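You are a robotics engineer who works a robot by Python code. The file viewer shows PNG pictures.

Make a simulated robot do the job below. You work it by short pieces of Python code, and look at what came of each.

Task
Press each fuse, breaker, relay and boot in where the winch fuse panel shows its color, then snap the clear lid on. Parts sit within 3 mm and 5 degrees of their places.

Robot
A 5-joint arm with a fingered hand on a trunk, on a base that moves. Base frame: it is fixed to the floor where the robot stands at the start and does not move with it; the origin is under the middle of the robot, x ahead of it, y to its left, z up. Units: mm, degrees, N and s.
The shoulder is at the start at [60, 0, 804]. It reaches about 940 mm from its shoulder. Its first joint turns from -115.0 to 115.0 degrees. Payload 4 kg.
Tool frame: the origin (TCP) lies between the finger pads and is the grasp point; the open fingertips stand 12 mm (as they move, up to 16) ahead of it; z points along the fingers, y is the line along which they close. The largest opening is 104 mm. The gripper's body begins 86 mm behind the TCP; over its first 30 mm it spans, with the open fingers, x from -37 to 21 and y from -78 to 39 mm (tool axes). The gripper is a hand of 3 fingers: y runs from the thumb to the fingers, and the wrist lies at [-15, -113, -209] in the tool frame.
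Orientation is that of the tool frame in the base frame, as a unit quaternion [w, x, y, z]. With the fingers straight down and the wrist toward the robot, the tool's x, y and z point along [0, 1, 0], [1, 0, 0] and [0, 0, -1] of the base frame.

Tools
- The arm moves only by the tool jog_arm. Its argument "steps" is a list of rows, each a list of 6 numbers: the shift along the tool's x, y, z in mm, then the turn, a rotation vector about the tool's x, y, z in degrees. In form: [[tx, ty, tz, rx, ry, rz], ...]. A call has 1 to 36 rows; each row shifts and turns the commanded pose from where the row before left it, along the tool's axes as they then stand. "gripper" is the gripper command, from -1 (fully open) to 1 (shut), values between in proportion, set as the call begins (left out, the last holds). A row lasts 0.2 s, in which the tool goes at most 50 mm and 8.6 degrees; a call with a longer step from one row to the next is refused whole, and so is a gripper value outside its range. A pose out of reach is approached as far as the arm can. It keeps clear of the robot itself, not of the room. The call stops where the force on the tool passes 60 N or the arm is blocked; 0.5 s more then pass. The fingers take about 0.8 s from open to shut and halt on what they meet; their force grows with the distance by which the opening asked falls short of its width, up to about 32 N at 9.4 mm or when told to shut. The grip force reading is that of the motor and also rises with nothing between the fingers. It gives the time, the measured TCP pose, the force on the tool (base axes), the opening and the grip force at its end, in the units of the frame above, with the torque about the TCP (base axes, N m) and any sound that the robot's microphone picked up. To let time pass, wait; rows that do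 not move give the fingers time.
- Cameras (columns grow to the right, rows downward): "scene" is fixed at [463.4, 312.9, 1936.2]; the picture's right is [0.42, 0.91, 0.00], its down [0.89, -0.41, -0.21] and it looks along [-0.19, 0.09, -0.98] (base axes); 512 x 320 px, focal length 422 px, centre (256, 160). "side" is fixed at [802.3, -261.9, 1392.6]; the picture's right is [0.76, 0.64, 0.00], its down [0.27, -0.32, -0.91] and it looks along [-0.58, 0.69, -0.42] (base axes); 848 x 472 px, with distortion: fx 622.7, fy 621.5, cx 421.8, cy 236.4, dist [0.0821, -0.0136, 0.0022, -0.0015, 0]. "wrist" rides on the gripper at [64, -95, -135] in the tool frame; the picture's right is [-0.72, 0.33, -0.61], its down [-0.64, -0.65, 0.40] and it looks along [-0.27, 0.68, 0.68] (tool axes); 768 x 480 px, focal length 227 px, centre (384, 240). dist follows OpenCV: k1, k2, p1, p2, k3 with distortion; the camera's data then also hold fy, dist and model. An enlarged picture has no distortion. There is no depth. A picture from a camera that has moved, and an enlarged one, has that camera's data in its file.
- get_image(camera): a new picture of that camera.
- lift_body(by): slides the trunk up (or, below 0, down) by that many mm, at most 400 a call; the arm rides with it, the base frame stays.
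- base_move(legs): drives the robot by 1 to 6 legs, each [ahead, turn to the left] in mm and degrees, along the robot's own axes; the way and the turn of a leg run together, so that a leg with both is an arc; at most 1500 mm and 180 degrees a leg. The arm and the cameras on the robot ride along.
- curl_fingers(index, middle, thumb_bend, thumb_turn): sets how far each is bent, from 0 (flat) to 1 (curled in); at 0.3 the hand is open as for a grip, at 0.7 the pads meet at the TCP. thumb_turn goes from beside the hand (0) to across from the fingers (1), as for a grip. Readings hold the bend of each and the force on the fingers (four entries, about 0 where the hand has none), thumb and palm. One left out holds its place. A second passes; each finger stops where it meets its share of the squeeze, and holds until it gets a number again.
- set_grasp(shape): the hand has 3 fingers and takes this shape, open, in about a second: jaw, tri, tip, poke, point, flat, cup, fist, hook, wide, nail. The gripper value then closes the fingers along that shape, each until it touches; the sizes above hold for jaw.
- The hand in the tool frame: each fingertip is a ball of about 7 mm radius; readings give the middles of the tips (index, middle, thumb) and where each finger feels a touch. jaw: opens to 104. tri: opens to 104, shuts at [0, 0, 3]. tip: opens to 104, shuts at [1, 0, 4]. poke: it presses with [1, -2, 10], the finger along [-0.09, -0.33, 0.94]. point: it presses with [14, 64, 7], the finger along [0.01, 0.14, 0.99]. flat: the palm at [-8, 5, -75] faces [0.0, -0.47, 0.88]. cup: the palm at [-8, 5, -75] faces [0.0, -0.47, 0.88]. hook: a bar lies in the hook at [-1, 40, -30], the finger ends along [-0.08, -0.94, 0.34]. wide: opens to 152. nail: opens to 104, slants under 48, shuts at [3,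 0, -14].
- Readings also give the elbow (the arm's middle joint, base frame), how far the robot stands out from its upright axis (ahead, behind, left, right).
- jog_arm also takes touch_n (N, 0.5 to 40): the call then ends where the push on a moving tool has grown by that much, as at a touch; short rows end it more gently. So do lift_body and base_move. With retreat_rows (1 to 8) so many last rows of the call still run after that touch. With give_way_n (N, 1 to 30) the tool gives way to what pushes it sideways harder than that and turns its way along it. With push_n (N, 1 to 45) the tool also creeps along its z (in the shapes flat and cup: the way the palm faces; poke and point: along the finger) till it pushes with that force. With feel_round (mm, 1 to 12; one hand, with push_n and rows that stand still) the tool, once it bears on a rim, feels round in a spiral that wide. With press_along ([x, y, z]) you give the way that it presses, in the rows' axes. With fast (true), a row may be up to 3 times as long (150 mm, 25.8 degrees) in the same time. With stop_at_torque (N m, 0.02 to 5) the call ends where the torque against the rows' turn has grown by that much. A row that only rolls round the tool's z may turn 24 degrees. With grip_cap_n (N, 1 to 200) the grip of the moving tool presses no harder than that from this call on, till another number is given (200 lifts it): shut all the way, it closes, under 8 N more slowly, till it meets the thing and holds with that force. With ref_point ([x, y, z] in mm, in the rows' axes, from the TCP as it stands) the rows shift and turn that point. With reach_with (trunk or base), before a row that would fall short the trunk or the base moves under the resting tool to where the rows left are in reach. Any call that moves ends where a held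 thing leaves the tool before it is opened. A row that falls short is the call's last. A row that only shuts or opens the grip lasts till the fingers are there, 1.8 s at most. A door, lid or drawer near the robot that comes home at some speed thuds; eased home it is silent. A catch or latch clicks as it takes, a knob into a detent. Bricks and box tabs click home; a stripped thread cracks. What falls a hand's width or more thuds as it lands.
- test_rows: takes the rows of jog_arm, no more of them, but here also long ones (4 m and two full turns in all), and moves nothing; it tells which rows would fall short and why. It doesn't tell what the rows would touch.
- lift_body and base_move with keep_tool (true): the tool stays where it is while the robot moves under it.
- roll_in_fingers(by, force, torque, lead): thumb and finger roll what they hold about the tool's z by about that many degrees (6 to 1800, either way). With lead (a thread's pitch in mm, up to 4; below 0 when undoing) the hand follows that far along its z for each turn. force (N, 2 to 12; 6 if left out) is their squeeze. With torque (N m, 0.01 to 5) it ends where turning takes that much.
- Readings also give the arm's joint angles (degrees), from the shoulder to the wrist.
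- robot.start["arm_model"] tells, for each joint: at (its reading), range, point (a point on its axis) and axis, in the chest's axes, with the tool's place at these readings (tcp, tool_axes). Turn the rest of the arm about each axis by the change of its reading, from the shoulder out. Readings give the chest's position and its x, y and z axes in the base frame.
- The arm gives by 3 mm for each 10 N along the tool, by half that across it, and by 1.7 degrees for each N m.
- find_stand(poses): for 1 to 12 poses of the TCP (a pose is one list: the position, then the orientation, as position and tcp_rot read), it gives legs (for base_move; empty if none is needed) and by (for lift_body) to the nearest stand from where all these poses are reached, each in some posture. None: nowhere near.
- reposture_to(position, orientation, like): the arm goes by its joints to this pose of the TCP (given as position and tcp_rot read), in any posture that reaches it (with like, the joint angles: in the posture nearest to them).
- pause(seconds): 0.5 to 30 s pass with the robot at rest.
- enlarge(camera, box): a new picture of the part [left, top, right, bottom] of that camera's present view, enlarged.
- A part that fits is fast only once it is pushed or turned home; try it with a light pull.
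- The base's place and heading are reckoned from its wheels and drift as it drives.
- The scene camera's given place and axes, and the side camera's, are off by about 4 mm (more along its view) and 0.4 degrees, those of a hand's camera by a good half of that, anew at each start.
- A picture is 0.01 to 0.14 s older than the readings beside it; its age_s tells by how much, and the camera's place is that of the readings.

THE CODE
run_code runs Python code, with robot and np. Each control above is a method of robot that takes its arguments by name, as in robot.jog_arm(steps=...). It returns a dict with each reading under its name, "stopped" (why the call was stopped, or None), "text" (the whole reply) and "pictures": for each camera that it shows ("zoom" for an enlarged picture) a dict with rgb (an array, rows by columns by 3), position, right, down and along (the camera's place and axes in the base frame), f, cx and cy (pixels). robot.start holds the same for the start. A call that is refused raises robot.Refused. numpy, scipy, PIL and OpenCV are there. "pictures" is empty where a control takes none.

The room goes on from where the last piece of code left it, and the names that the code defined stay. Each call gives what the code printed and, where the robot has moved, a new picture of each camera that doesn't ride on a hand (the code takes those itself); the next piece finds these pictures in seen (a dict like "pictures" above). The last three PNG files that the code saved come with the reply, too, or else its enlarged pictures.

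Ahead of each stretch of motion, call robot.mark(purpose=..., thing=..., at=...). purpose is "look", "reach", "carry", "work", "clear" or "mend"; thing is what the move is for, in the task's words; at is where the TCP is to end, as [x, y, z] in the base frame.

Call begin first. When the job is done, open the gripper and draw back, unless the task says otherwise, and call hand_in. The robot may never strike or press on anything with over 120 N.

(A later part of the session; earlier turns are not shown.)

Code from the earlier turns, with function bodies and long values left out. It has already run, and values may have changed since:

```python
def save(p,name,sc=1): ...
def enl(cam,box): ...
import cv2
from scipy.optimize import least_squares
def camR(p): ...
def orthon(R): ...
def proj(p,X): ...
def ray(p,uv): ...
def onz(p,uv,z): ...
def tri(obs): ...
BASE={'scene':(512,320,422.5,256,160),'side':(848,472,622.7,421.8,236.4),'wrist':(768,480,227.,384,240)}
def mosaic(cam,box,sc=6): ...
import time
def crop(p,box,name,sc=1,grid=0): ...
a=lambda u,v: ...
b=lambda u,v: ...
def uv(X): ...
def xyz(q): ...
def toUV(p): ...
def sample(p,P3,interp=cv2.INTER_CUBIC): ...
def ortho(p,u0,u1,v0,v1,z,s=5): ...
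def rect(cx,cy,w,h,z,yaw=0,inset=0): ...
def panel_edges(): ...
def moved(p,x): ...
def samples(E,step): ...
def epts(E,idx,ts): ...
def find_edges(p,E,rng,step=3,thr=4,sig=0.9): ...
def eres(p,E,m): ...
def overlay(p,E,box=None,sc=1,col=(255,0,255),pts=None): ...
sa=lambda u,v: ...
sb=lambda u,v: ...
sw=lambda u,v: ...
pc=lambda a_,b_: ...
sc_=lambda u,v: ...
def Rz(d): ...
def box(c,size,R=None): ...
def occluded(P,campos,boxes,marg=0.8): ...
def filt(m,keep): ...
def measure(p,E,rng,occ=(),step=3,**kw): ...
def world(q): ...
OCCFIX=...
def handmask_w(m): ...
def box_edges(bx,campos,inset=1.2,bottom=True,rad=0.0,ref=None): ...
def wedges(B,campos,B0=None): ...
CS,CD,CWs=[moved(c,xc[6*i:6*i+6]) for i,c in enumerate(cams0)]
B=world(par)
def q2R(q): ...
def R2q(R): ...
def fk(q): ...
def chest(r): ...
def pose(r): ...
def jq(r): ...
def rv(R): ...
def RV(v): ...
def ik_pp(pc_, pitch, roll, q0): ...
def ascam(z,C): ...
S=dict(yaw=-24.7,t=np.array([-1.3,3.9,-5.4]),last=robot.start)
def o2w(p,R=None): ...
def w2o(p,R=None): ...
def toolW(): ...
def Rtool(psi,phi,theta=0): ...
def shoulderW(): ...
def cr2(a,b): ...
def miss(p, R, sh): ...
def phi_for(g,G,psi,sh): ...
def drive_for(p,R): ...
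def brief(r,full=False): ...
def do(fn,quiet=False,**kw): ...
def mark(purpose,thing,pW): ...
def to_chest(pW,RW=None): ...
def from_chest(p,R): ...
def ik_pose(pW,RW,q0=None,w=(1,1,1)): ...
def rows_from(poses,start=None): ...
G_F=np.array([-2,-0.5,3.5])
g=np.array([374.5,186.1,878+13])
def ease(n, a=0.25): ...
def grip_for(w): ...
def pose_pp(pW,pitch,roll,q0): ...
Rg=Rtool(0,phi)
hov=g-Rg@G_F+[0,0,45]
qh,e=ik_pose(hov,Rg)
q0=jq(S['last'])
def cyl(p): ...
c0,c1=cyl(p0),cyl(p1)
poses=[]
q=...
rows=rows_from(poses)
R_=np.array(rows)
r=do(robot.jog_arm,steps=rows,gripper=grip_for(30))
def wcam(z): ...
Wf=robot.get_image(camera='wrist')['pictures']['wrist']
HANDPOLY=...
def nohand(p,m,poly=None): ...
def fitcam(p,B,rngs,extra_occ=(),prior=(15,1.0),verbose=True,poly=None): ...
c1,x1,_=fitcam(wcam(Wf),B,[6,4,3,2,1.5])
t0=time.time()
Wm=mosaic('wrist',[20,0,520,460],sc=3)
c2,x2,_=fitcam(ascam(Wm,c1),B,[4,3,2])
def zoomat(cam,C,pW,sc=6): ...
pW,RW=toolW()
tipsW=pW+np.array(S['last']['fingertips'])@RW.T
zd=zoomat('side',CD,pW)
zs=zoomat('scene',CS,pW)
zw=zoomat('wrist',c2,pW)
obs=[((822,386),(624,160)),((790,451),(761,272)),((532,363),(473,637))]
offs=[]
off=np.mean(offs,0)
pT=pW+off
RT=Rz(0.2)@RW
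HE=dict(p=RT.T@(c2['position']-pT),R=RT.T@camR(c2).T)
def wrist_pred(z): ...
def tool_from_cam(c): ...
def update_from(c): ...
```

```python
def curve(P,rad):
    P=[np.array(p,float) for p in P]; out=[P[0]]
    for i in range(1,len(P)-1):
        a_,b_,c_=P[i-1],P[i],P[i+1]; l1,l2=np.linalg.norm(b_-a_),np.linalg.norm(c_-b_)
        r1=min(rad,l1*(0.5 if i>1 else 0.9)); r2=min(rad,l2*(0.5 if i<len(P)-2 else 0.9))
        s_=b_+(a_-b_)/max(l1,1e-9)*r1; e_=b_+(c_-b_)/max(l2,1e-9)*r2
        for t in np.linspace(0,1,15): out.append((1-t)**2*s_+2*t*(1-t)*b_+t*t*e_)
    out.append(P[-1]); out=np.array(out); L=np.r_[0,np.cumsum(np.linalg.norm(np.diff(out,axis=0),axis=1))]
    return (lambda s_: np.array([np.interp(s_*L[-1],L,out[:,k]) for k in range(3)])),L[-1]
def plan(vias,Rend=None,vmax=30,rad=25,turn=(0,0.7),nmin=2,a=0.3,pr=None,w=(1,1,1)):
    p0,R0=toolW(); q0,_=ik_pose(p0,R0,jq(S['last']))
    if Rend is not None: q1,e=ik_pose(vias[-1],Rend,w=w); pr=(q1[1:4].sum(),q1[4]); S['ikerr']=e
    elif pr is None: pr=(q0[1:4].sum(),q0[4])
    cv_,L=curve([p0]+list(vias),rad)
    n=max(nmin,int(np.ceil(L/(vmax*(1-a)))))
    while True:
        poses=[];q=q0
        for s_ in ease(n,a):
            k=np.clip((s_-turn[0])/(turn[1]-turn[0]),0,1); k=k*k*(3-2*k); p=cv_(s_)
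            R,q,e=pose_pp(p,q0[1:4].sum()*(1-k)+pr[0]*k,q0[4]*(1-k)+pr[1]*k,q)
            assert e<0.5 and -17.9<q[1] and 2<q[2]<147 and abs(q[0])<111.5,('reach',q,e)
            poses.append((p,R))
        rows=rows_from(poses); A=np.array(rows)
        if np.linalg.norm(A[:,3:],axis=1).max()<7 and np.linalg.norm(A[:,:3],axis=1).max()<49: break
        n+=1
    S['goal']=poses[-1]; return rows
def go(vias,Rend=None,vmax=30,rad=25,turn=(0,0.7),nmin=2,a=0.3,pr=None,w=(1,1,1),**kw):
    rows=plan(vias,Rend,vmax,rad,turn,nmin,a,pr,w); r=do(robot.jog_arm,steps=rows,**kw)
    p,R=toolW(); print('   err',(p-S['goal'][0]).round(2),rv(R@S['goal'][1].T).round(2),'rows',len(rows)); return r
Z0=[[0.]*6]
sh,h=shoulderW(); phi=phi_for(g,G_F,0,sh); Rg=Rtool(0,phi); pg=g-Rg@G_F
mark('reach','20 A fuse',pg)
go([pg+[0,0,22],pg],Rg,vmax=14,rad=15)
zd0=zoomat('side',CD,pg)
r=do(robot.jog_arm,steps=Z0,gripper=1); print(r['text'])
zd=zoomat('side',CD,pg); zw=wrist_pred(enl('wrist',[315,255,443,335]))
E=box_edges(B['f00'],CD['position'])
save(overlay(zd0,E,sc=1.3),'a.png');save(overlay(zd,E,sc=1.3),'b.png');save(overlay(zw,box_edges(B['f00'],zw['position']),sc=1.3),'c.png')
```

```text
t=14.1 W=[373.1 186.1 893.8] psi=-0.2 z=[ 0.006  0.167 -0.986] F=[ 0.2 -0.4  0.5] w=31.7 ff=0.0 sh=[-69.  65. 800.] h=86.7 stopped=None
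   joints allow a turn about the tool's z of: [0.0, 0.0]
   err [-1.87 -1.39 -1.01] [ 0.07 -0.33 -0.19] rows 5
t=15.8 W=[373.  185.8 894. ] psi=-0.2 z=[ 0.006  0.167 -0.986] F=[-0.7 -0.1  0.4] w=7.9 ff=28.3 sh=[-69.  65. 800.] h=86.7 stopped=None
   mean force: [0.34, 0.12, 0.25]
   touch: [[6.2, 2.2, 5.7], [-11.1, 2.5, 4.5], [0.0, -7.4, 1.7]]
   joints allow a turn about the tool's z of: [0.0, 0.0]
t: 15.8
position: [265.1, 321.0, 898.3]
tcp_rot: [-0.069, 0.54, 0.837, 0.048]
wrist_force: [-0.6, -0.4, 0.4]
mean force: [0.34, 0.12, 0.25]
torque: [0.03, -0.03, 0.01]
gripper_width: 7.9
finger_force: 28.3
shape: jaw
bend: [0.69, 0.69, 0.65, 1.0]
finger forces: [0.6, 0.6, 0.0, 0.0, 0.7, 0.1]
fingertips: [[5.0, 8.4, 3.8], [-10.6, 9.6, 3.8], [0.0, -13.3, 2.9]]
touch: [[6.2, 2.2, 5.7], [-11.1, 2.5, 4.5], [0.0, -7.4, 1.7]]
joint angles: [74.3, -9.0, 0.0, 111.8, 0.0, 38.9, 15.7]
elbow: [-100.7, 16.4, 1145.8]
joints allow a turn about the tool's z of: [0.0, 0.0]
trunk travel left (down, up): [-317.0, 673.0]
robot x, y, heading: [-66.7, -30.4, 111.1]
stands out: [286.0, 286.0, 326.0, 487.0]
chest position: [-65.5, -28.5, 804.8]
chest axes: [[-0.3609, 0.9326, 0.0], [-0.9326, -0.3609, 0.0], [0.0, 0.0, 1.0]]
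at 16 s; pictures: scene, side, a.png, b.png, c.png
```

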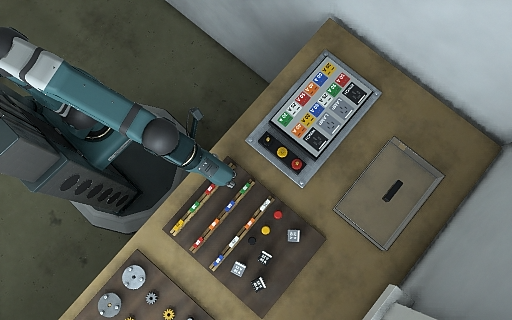

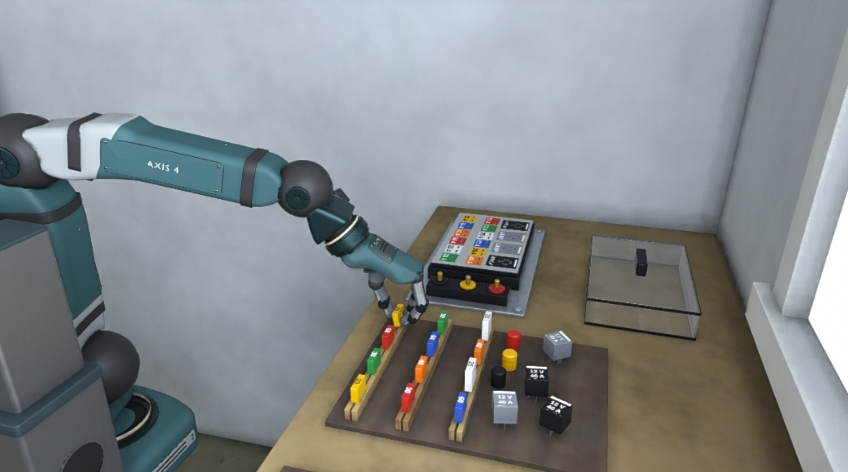

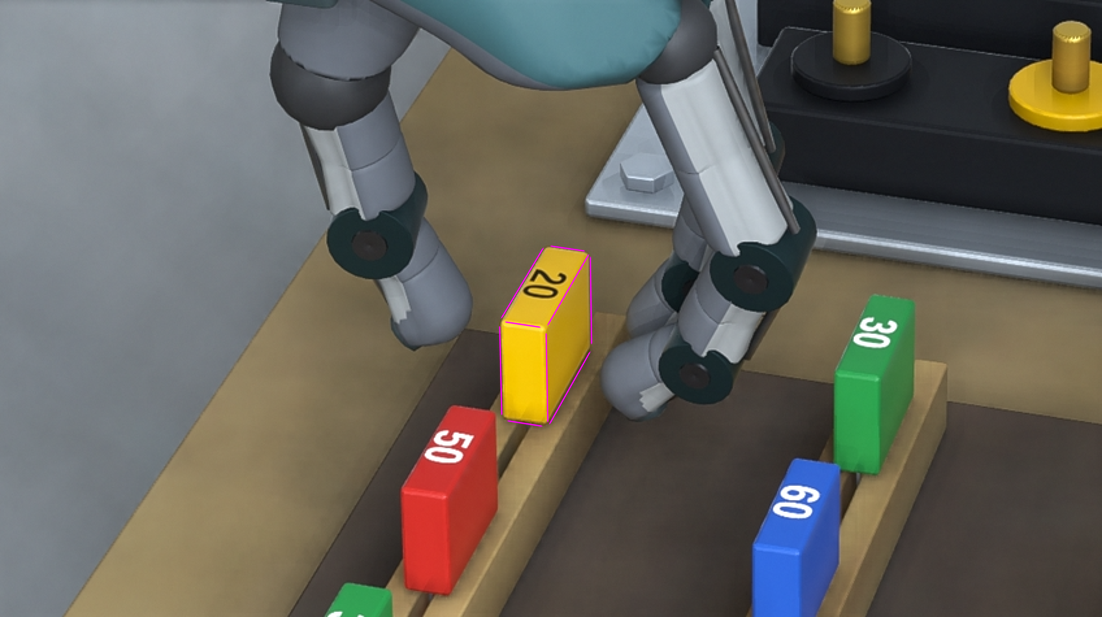

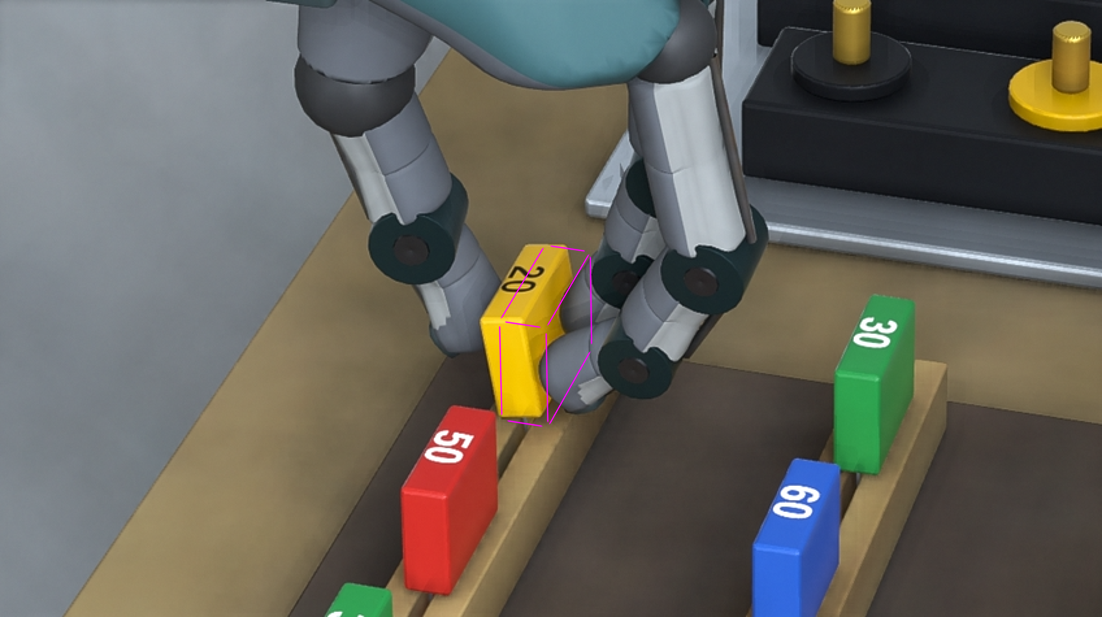

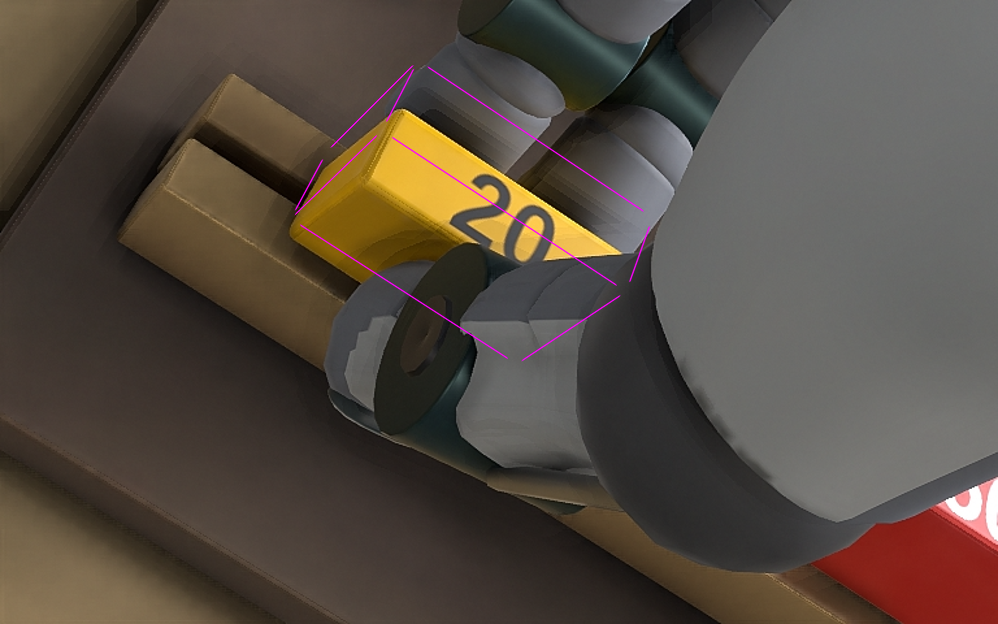

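```python
def getw(sc=None,box=None):
    z=robot.get_image(camera='wrist')['pictures']['wrist'] if sc is None else mosaic('wrist',box,sc=sc)
    return wrist_pred(z)
def localize(Bx=None,fine=[130,110,514,430],show=None,upd=True,extra=()):
    Bx=B if Bx is None else Bx
    c1,x1,inl=fitcam(getw(),Bx,[8,6,4,3,2,1.5],extra,verbose=False)
    z=mosaic('wrist',fine,sc=2.5)
    c2,x2,inl2=fitcam(ascam(z,c1),Bx,[4,3,2],extra,verbose=False)
    print('  loc inl %.2f %.2f'%(inl,inl2),end='')
    assert inl2>0.5
    if upd: update_from(c2)
    else:
        p,R=tool_from_cam(c2);p0,R0=toolW();print('  shift',(p-p0).round(2),'rot',rv(R@R0.T).round(2))
    if show: save(overlay(c2,wedges(Bx,c2['position'])),show)
    return c2
Bx={k:v for k,v in B.items() if k!='f00'}
c=localize(Bx,upd=False)
G_F=np.array([-2,-1.5,3.5]); pg=g-Rg@G_F
mark('mend','20 A fuse',pg)
go([pg],Rg,vmax=2,nmin=3,gripper=grip_for(18))
zd0=zoomat('side',CD,pg); save(overlay(zd0,box_edges(B['f00'],CD['position']),sc=1.3),'a.png')
print(S['last']['fingertips'])
c=localize(Bx,upd=False)
```

```text
loc inl 0.91 0.73  shift [1.29 1.07 0.28] rot [-0.25  0.13  0.04]
t=16.8 W=[376.6 188.9 895. ] psi=-0.0 z=[ 0.002  0.167 -0.986] F=[ 1.  -0.2 -0.5] w=17.4 ff=0.1 sh=[-69.  65. 800.] h=86.7 stopped=None
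   joints allow a turn about the tool's z of: [0.0, 0.0]
   err [0.61 1.42 0.19] [ 0.05 -0.09  0.  ] rows 3
[[6.8, 14.8, 3.7], [-10.5, 14.8, 3.7], [0.1, -17.9, 2.9]]
  loc inl 0.91 0.73  shift [ 0.64 -0.43 -0.41] rot [ 0.02 -0.07  0.03]
at 17 s; pictures: scene, side, a.png
```

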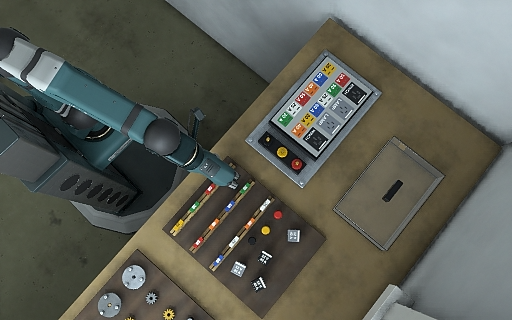

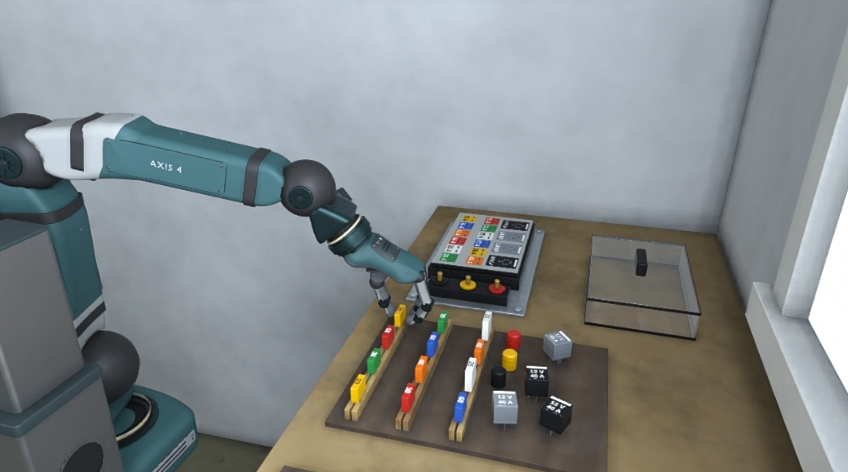

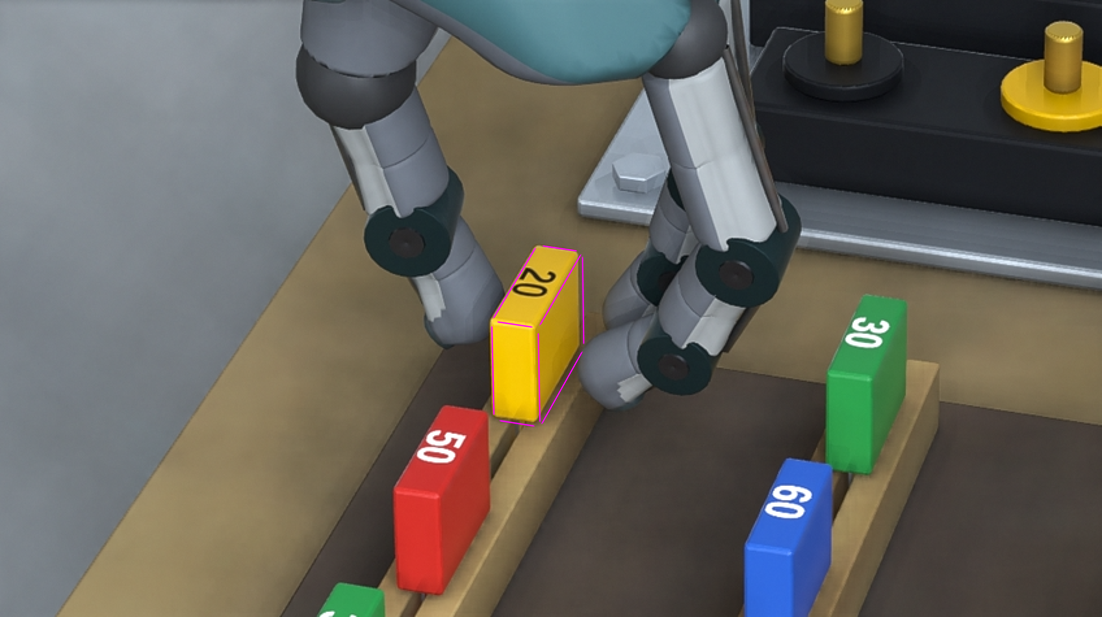

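```python
def toolW(): return S['tool'][0].copy(),S['tool'][1].copy()
def update_from(c):
    p,R=tool_from_cam(c); p0,R0=toolW(); print('  shift',(p-p0).round(2),'rot',rv(R@R0.T).round(2))
    S['tool']=(p,R); pr,Rr=pose(S['last']); S['yaw']+=0.6*rv(R@o2w(pr,Rr)[1].T)[2]
    S['t']=p-Rz(S['yaw'])@pr
def do(fn,quiet=False,still=False,**kw):
    r=fn(**kw); S['last']=r
    if not still: S['tool']=o2w(*pose(r))
    if not quiet or r['stopped']: brief(r)
    return r
def brief(r,full=False):
    p,R=o2w(*pose(r)); sh,h=shoulderW()
    s=f"t={r['t']} W={p.round(1)} F={np.round(Rz(S['yaw'])@np.array(r['wrist_force']),1)} w={r['gripper_width']} ff={r['finger_force']} sh={sh[:2].round(0)} h={h:.1f} stopped={r['stopped']}"
    known=('t:','position','tcp_rot','wrist_force','torque','gripper_width','finger_force','shape','bend','finger forces','fingertips','joint angles','elbow','trunk travel','robot x','stands out','chest','joints allow','touch:')
    ex=[l for l in r['text'].split('\n') if full or not l.startswith(known)]
    print(s,*ex,sep=' | ')
def plan(vias,Rend=None,vmax=30,rad=25,turn=(0,0.7),nmin=2,a=0.3,pr=None,w=(1,1,1)):
    p0,R0=toolW(); q0,_=ik_pose(p0,R0,jq(S['last'])); Rf=pose_pp(p0,q0[1:4].sum(),q0[4],q0)[0]; dR=Rf.T@R0
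    if Rend is not None: q1,e=ik_pose(vias[-1],Rend@dR.T,w=w); pr=(q1[1:4].sum(),q1[4]); S['ikerr']=e
    elif pr is None: pr=(q0[1:4].sum(),q0[4])
    cv_,L=curve([p0]+list(vias),rad)
    n=max(nmin,int(np.ceil(L/(vmax*(1-a)))))
    while True:
        poses=[];q=q0
        for s_ in ease(n,a):
            k=np.clip((s_-turn[0])/(turn[1]-turn[0]),0,1); k=k*k*(3-2*k); p=cv_(s_)
            R,q,e=pose_pp(p,q0[1:4].sum()*(1-k)+pr[0]*k,q0[4]*(1-k)+pr[1]*k,q)
            assert e<0.5 and -17.9<q[1] and 2<q[2]<147 and abs(q[0])<111.5,('reach',q,e)
            poses.append((p,R@dR))
        rows=rows_from(poses); A=np.array(rows)
        if np.linalg.norm(A[:,3:],axis=1).max()<7 and np.linalg.norm(A[:,:3],axis=1).max()<49: break
        n+=1
    S['goal']=poses[-1]; return rows
def go(vias,Rend=None,vmax=30,rad=25,turn=(0,0.7),nmin=2,a=0.3,pr=None,w=(1,1,1),**kw):
    rows=plan(vias,Rend,vmax,rad,turn,nmin,a,pr,w); r=do(robot.jog_arm,steps=rows,**kw)
    if not r['stopped'] and np.linalg.norm(toolW()[0]-S['goal'][0])<3.5: S['tool']=S['goal']
    else: print('   NOT AT GOAL',(toolW()[0]-S['goal'][0]).round(1))
    return r
def grip(gv,**kw): return do(robot.jog_arm,still=True,steps=Z0,gripper=gv,**kw)
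S['tool']=tool_from_cam(c); update_from(c)
G_F=np.array([-2,-1.9,3.5]); g2=g+[-0.4,0,0]; pg=g2-Rg@G_F
go([pg],None,vmax=2,nmin=1)
r=grip(1); print(r['fingertips'],r['touch'])
zd=zoomat('side',CD,pg); save(overlay(zd,box_edges(B['f00'],CD['position']),sc=1.3),'a.png')
c=localize(Bx)
zw=ascam(enl('wrist',[315,255,443,335]),c); save(overlay(zw,box_edges(B['f00'],zw['position']),sc=1.3),'c.png')
```

```text
shift [0. 0. 0.] rot [0. 0. 0.]
t=17.2 W=[376.4 186.4 895.6] F=[-0.1  0.  -0.1] w=17.9 ff=0.0 sh=[-69.  64.] h=86.7 stopped=None
t=18.3 W=[376.4 186.3 895.6] F=[ 0.1 -0.   0.2] w=5.7 ff=31.9 sh=[-69.  64.] h=86.7 stopped=None | mean force: [-0.15, 0.04, 0.29]
[[6.2, 6.2, 3.0], [-11.2, 8.0, 4.7], [0.1, -11.1, 1.8]] [[6.1, 3.6, 2.7], [-11.0, 2.9, 3.1], [0.3, -6.1, 1.3]]
  loc inl 0.91 0.70  shift [ 1.01 -0.4  -0.21] rot [-0.09 -0.04  0.01]
at 18 s; pictures: scene, side, a.png, c.png
```

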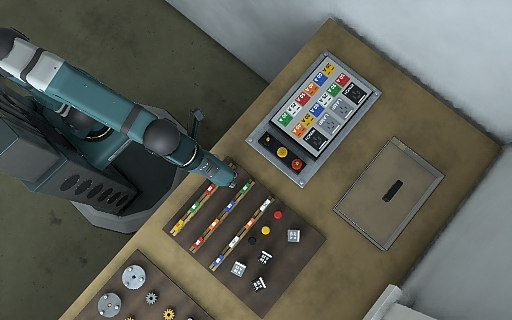

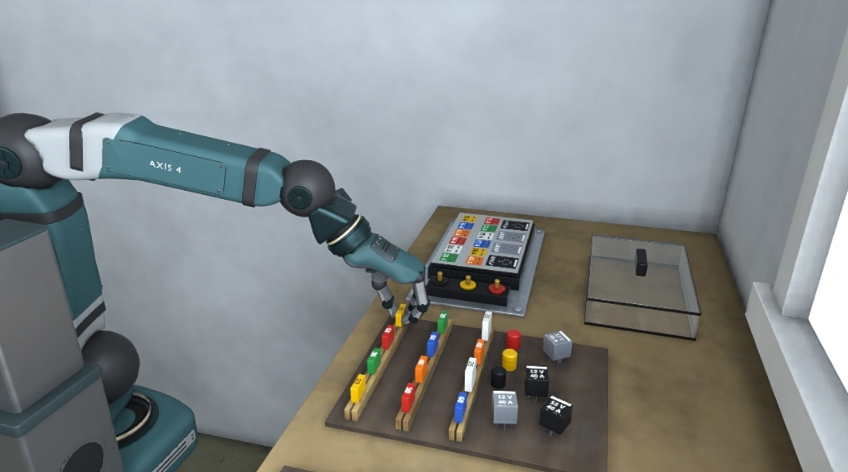

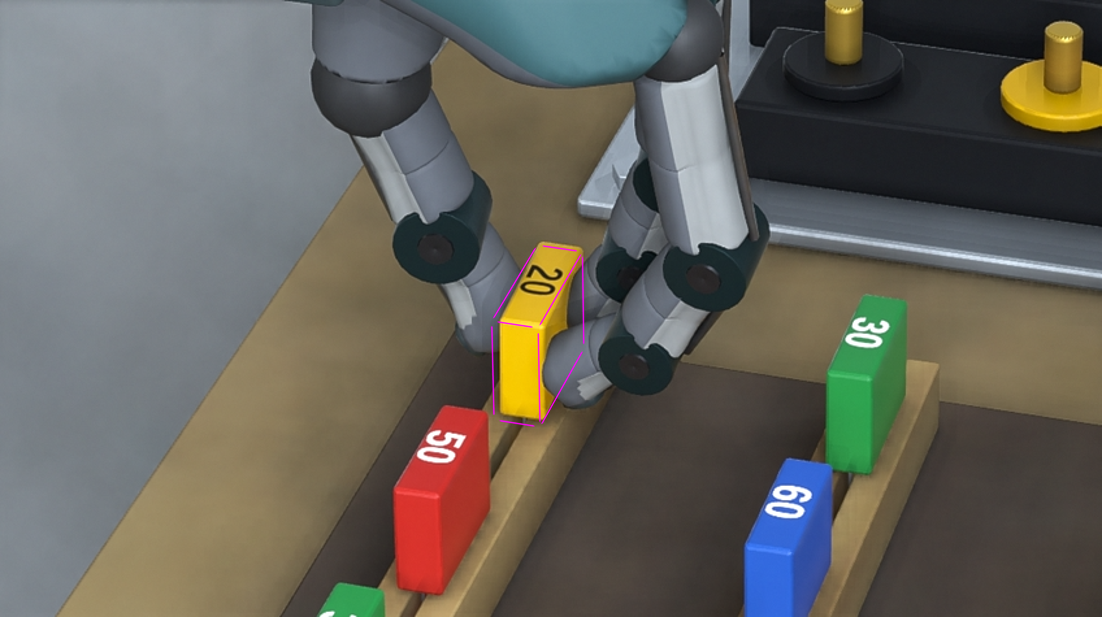

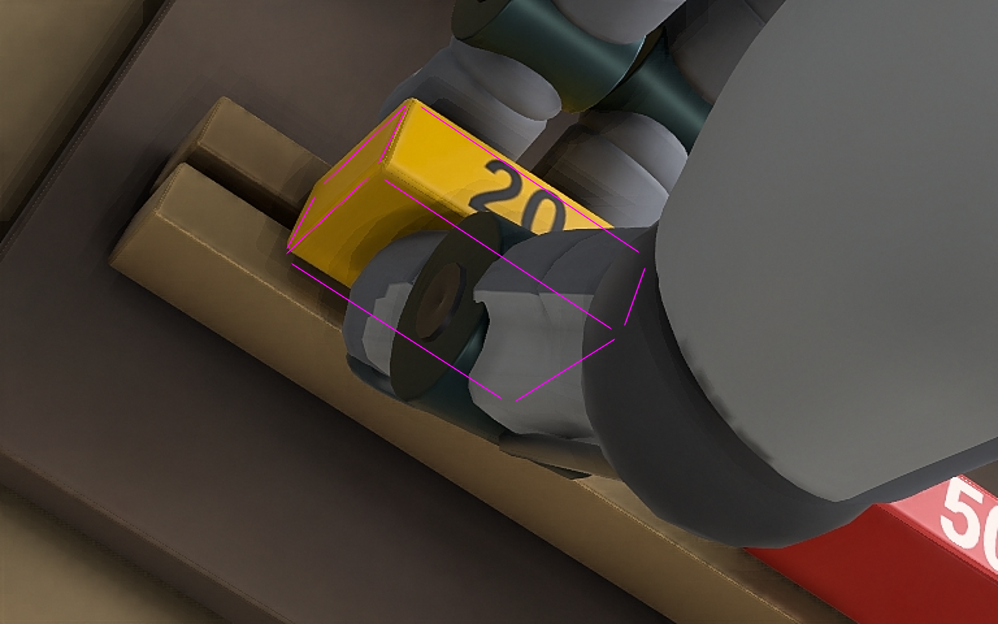

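```python
def chestW():
    c,R=o2w(*chest(S['last'])); return c,np.degrees(np.arctan2(R[1,0],R[0,0]))
def after_leg(c,h,d,t):
    k=np.sinc(np.radians(t)/2/np.pi); m=np.radians(h+t/2); return c+d*k*np.array([np.cos(m),np.sin(m),0]),h+t
def sh_of(c,h): return c+Rz(h)@np.array([60,-0.1,0])
def leg_for(p,R,turn):
    c,h=chestW(); f=lambda d: miss(p,R,sh_of(*after_leg(c,h,d,turn))); m0,m1=f(0),f(100); d=-m0/(m1-m0)*100
    return d,after_leg(c,h,d,turn)
def pre(p,R,ch2):
    # pose now that the drive to ch2 turns into (p,R)
    c,h=chestW(); c2,h2=ch2; M=Rz(h-h2); return c+M@(p-c2),M@R
def auto_turn(thr=1.2):
    c,h=chestW(); return (90-h) if abs(90-h)>thr else 0.
SL={}
for r_,names in enumerate([['Y','B','O','R','W','G'],['R','G','W','B','Y','O']]):
    for k,n in enumerate(names): SL[(r_,n)]=np.array([407.5+46*r_,569.4-36*k,891.])
LOG=[]
def drive(d,t=0.):
    c,h=chestW(); r=do(robot.base_move,legs=[[float(d),float(t)]]); c2,h2=chestW()
    LOG.append((d,t,(c2-c)[:2]@[np.cos(np.radians((h+h2)/2)),np.sin(np.radians((h+h2)/2))],h2-h)); print('   leg asked/odom',np.round(LOG[-1],1)); return r
pT,RT=toolW(); held=dict(c=RT.T@(B['f00']['c']+[0.6,0,0.5]-pT),R=RT.T@Rz(2),h=B['f00']['h'].copy())
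del B['f00']
tgt=SL[(0,'Y')]; Rp=held['R'].T; pp=tgt+[0,0,11]-Rp@held['c']
turn=auto_turn(); d,ch2=leg_for(pp,Rp,turn); print(d,turn,sh_of(*ch2))
```

```text
395.83130890748276 3.301094181412637 [-59.94794585 460.51823571 799.07274453]
at 18 s; pictures: none, as the robot has not moved
```

```python
def finger_spheres():
    ft=np.array(S['last']['fingertips']); ix,mi,th=ft
    chains=[([ix,ix+[0,10,-11],ix+[0,15,-31],[6,15,-70]],[7.3,8.3,9.5,11]),([mi,mi+[0,12,-8],mi+[0,23,-26],[-11,22,-68]],[7.3,8.3,9.5,11]),
            ([th,th+[0,-11,-17],[0,(th[1]-25-38)/2-2,-42],[0,-36,-85]],[8,10.5,13,19])]
    out=[]
    for P,rad in chains:
        P=np.array(P,float)
        for i in range(3):
            for t in np.linspace(0,1,7): out.append(np.r_[P[i]+(P[i+1]-P[i])*t,rad[i]+(rad[i+1]-rad[i])*t])
    out=np.array(out); p,R=toolW(); out[:,:3]=p+out[:,:3]@R.T; return out
def occ_spheres(P,cam,sp,marg=1.0):
    d=P-cam; L=np.linalg.norm(d,axis=1); d=d/L[:,None]; v=sp[:,:3]-cam
    t=d@v.T; dist2=(v*v).sum(1)[None]-t*t
    return ((dist2<(sp[:,3]+marg)[None]**2)&(t<L[:,None]+3)).any(1)
def heldW():
    p,R=toolW(); return dict(c=p+R@held['c'],R=R@held['R'],h=held['h'])
def part_edges(bx,cam,ref,extra=None):
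    E=box_edges(bx,cam,inset=1.5,rad=0.8,ref=ref)
    return E
def fit_part(bx0,cams_,rngs_mm=(1.8,1.2,0.7,0.5),occ=(),prior=(3,5),show=None,fingers=True):
    x=np.zeros(6); sp=finger_spheres()
    mk=lambda x: dict(c=bx0['c']+x[:3],R=RV(x[3:])@bx0['R'],h=bx0['h'])
    for rg in rngs_mm:
        ref=mk(x); ms=[];scs=[]
        for c in cams_:
            sc=c['f']/((ref['c']-c['position'])@c['along']); E=part_edges(ref,c['position'],ref)
            m=measure(c,E,max(2,rg*sc),occ,step=0.7,thr=2.5,sig=1.1); P,_=epts(E,m['idx'],m['ts'])
            if fingers: m=filt(m,~occ_spheres(P,c['position'],sp))
            ms.append(m);scs.append(sc)
        f=lambda x: np.concatenate([eres(c,part_edges(mk(x),c['position'],ref),m)/sc for c,m,sc in zip(cams_,ms,scs)]+[x[:3]/prior[0]*0.3,x[3:]/prior[1]*0.3])
        s=least_squares(f,x,loss='cauchy',f_scale=max(0.12,rg/4)); x=s.x
    bx=mk(x); r_=np.abs(s.fun[:-6]); print('  part d',x.round(2),'n',[len(m['idx']) for m in ms],'inl %.2f'%(r_<0.25).mean())
    if show:
        ims=[]
        for c,m,sc in zip(cams_,ms,scs):
            u_,v_=proj(c,bx['c']+[0,0,-5])[0]; hw=32*sc; k=300/hw; bb=[int(u_-hw),int(v_-hw),int(u_+hw),int(v_+hw)]
            A=overlay(c,[],bb,k); E=part_edges(bx,c['position'],ref); P,_=epts(E,m['idx'],m['ts'])
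            for q in (proj(c,P)-bb[:2])*k: cv2.circle(A,(int(q[0]*16-8),int(q[1]*16-8)),14,(255,0,255),-1,cv2.LINE_AA,4)
            ims.append(cv2.resize(A,(600,600)))
        save(np.hstack(ims),show)
    return bx,(r_<0.25).mean()
def set_held(bx):
    global held
    p,R=toolW(); held=dict(c=R.T@(bx['c']-p),R=R.T@bx['R'],h=bx['h'].copy())
    print('  held c',held['c'].round(2),'W c',bx['c'].round(2),'W rot',rv(bx['R']).round(2))
bx,_=fit_part(heldW(),[zd,zw],show='a.png'); set_held(bx)
```

```text
part d [-0.03  0.46  0.07  2.74  1.48  0.02] n [127, 121] inl 0.86
  held c [-1.28 -1.94  4.7 ] W c [375.09 186.61 889.72] W rot [2.76 1.43 2.02]
at 18 s; pictures: a.png
```

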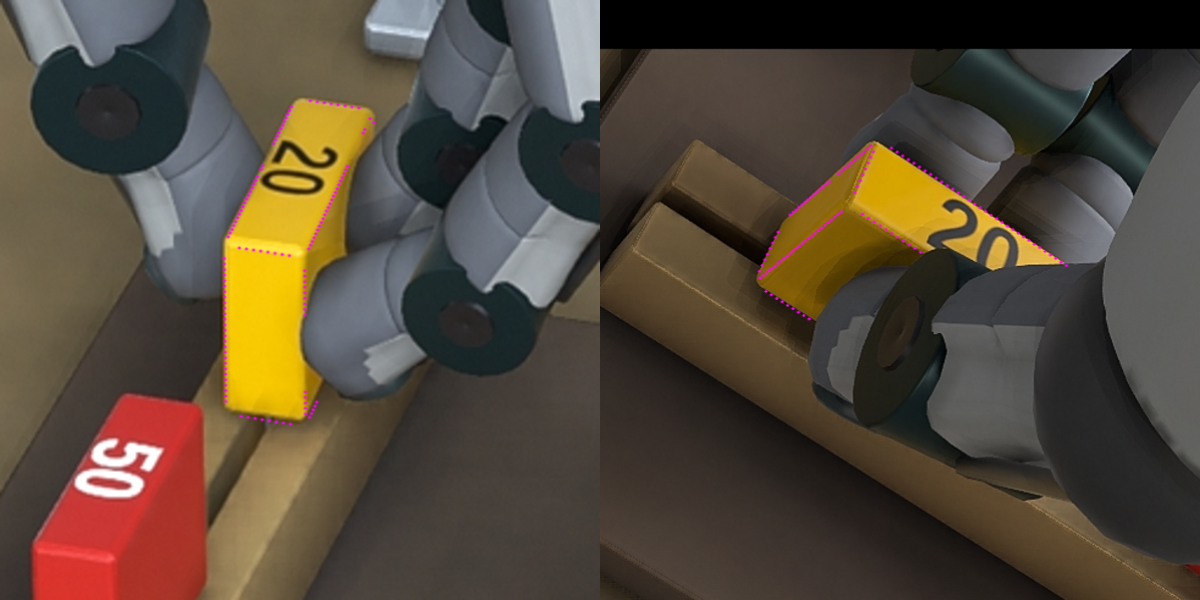

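```python
VSMAX=472
def stand_for(pp,Rp,turn):
    d,ch2=leg_for(pp,Rp,turn); ex=sh_of(*ch2)[1]-VSMAX
    if ex>0: d-=ex; ch2=after_leg(*chestW(),d,turn); print('  stand cut by',round(ex,1))
    return d,ch2
Rp=held['R'].T; pp=tgt+[0,0,11]-Rp@held['c']
d,ch2=stand_for(pp,Rp,turn)
hp,hR=pre(pp+[0,0,50],Rp,ch2); p0,R0=toolW(); print(d,p0,hp)
mark('carry','20 A fuse',pp)
go([p0+[0,0,42],hp],None,vmax=22,rad=22)
def shots(center,c=None):
    zd=zoomat('side',CD,center); zw=zoomat('wrist',c if c is not None else wrist_pred(dict()),center); return [zd,zw]
c=localize()
zz=shots(heldW()['c'],c); bx,_=fit_part(heldW(),zz,show='a.png'); set_held(bx)
save(zz[0],'b.png',1.4)
```

```text
stand cut by 22.3
407.33179142325145 [377.01443215 187.08659179 894.57274453] [405.90890306 135.67211774 956.87678812]
t=20.2 W=[405.4 135.7 956.1] F=[-0.6 -0.5  0.6] w=3.1 ff=31.8 sh=[-68.  65.] h=86.7 stopped=None
  loc inl 0.88 0.75  shift [-1.2  -0.16  0.08] rot [-0.08  0.3  -0.07]
  part d [ 0.42 -1.03 -0.31 -3.71  2.6  -5.32] n [119, 112] inl 0.85
  held c [-2.29 -1.4   4.85] W c [403.14 134.23 951.8 ] W rot [ -0.99   3.88 -10.23]
at 20 s; pictures: scene, side, a.png, b.png
```

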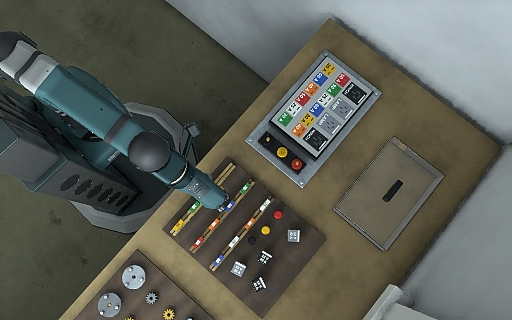

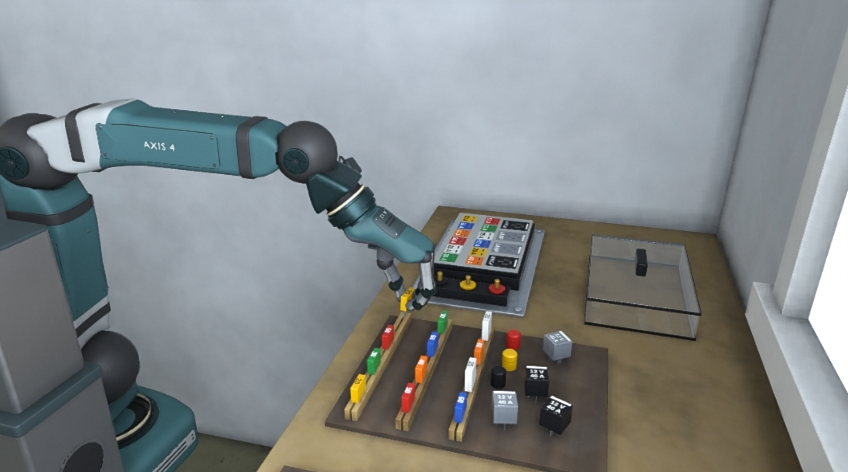

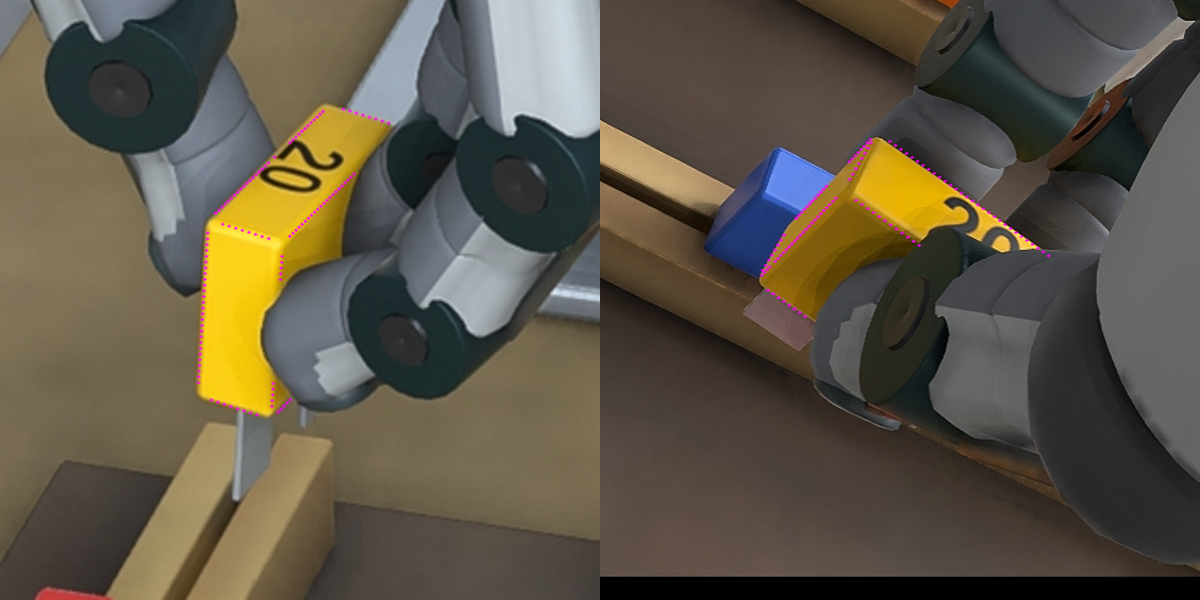

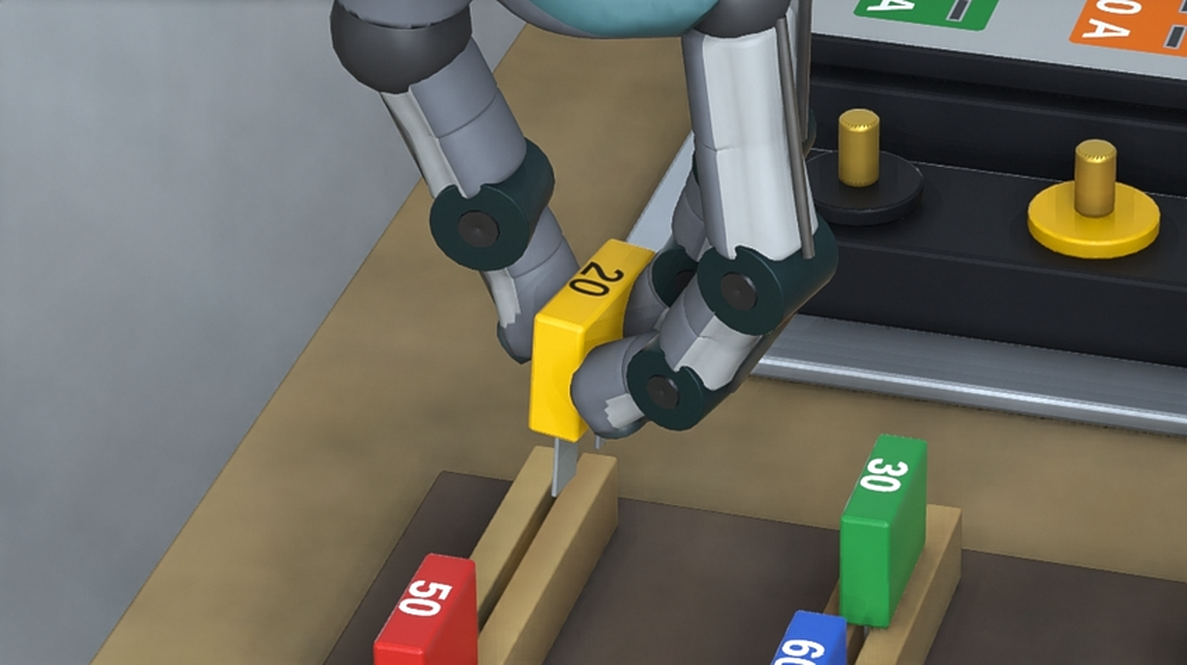

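```python
print(S['last']['fingertips'],S['last']['touch'],S['last']['bend'])
Rp=held['R'].T; pp=tgt+[0,0,11]-Rp@held['c']
turn=auto_turn(); d,ch2=stand_for(pp,Rp,turn); print(d,turn,sh_of(*ch2))
r=drive(d,turn); print(r['fingertips'],r['touch'])
c=localize(show='c.png')
zz=shots(heldW()['c'],c); bx,_=fit_part(heldW(),zz,show='a.png'); set_held(bx)
Rp=held['R'].T; pp=tgt+[0,0,11]-Rp@held['c']; print(leg_for(pp,Rp,0)[0], ik_pose(pp,Rp))
```

```text
[[5.3, 7.3, 3.7], [-13.8, 7.4, 2.8], [-0.6, -10.0, 1.8]] [[5.3, 4.0, 3.2], [-13.3, 3.0, 3.2], [-1.5, -6.2, 1.6]] [0.7, 0.7, 0.67, 1.0]
345.96528715708195 3.3786271101131007 [-62.0186491  411.10505497 799.96103163]
t=22.8 W=[404.3 504.6 958.1] F=[0.2 0.  0. ] w=3.1 ff=32.3 sh=[-65. 407.] h=90.1 stopped=None
   leg asked/odom [346.    3.4 341.3   3.5]
[[6.9, 7.2, 3.8], [-11.1, 7.5, 4.0], [-0.6, -10.0, 1.8]] [[6.2, 3.4, 2.9], [-11.1, 3.8, 2.6], [-0.7, -5.6, 2.0]]
  loc inl 0.95 0.97  shift [ 1.56  4.26 -1.99] rot [0.02 0.16 0.07]
  part d [ 0.1   0.22  0.51  0.82 -0.59  7.11] n [136, 117] inl 0.85
  held c [-1.98 -1.31  4.38] W c [404.49 507.71 951.42] W rot [-0.34  3.33  0.4 ]
64.86913896825975 (array([ 74.50447162,  -4.69259775, 106.45203188,  37.26158049,
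        20.97984597]), array([-1.08872201e-01, -3.01841686e-02, -1.02910791e-05,  1.67510986e+00,
        3.58688538e+00, -2.49863147e+00]))
at 23 s; pictures: scene, side, c.png, a.png
```

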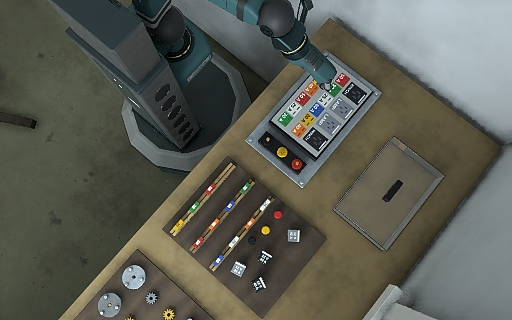

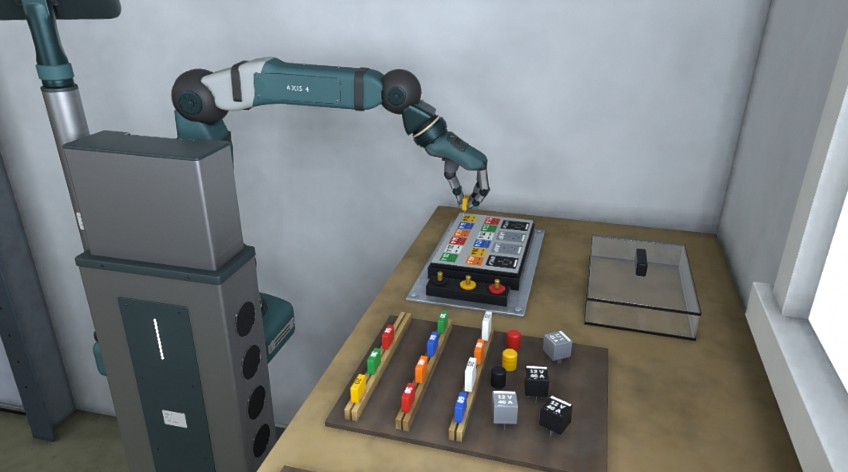

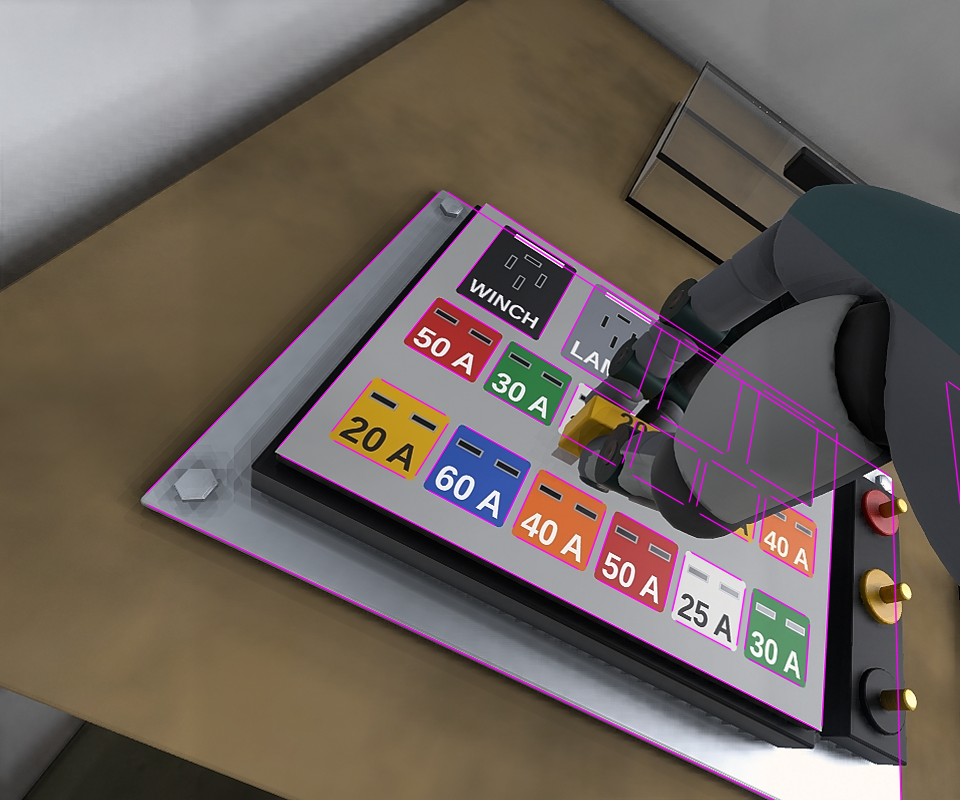

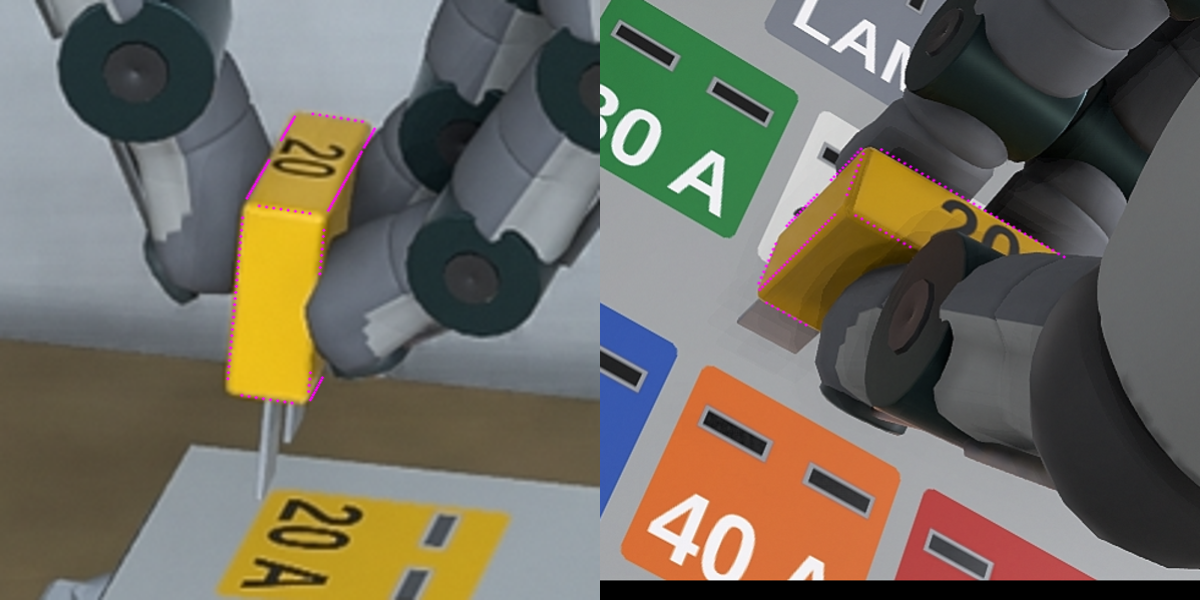

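```python
r=do(robot.jog_arm,still=True,steps=Z0*2,grip_cap_n=12); print(r['fingertips'],r['touch'])
def remeasure(show=None,loc=False):
    global c
    if loc: c=localize()
    zz=shots(heldW()['c'],c if loc else None); bx,inl=fit_part(heldW(),zz,show=show); set_held(bx); return bx
bx=remeasure('a.png')
r=do(robot.pause,still=True,seconds=0.5); print(r['fingertips'],r['touch'])
bx=remeasure('b.png')
for px in[(0,113),(36,122),(35,129),(0,121)]: print(onz(ascam(seen['scene'],CS),px,0).round(0))
```

```text
t=23.6 W=[405.9 508.9 956.1] F=[0.2 0.  0.2] w=4.0 ff=13.2 sh=[-64. 411.] h=90.1 stopped=None | mean force: [-0.11, 0.19, 0.0]
[[6.9, 7.2, 3.8], [-10.5, 6.3, 3.3], [1.0, -9.6, 1.8]] [[5.9, 3.1, 3.9], [-10.9, 4.0, 3.7], [2.3, -6.3, 2.5]]
  part d [-0.16  1.41 -0.06  0.32 -0.99 -1.24] n [129, 119] inl 0.88
  held c [-0.62 -1.55  4.67] W c [404.33 509.11 951.37] W rot [ 0.02  2.34 -0.83]
t=24.1 W=[405.9 508.9 956.1] F=[-0.1  0.3 -0.5] w=3.9 ff=12.1 sh=[-64. 411.] h=90.1 stopped=None | mean force: [-0.15, -0.03, -0.28]
[[6.2, 8.2, 4.2], [-10.5, 6.3, 3.3], [1.7, -10.5, 3.6]] [[6.1, 4.2, 3.9], [-10.9, 4.1, 3.3], [0.9, -4.5, 2.8]]
  part d [ 0.23  0.02 -0.27 -1.48  1.87 -4.26] n [143, 121] inl 0.82
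  held c [-0.63 -1.32  4.94] W c [404.56 509.13 951.1 ] W rot [-1.39  4.2  -5.12]
[-792. -226.    0.]
[-627. -145.    0.]
[-606. -172.    0.]
[-762. -253.    0.]
at 24 s; pictures: scene, side, a.png, b.png
```

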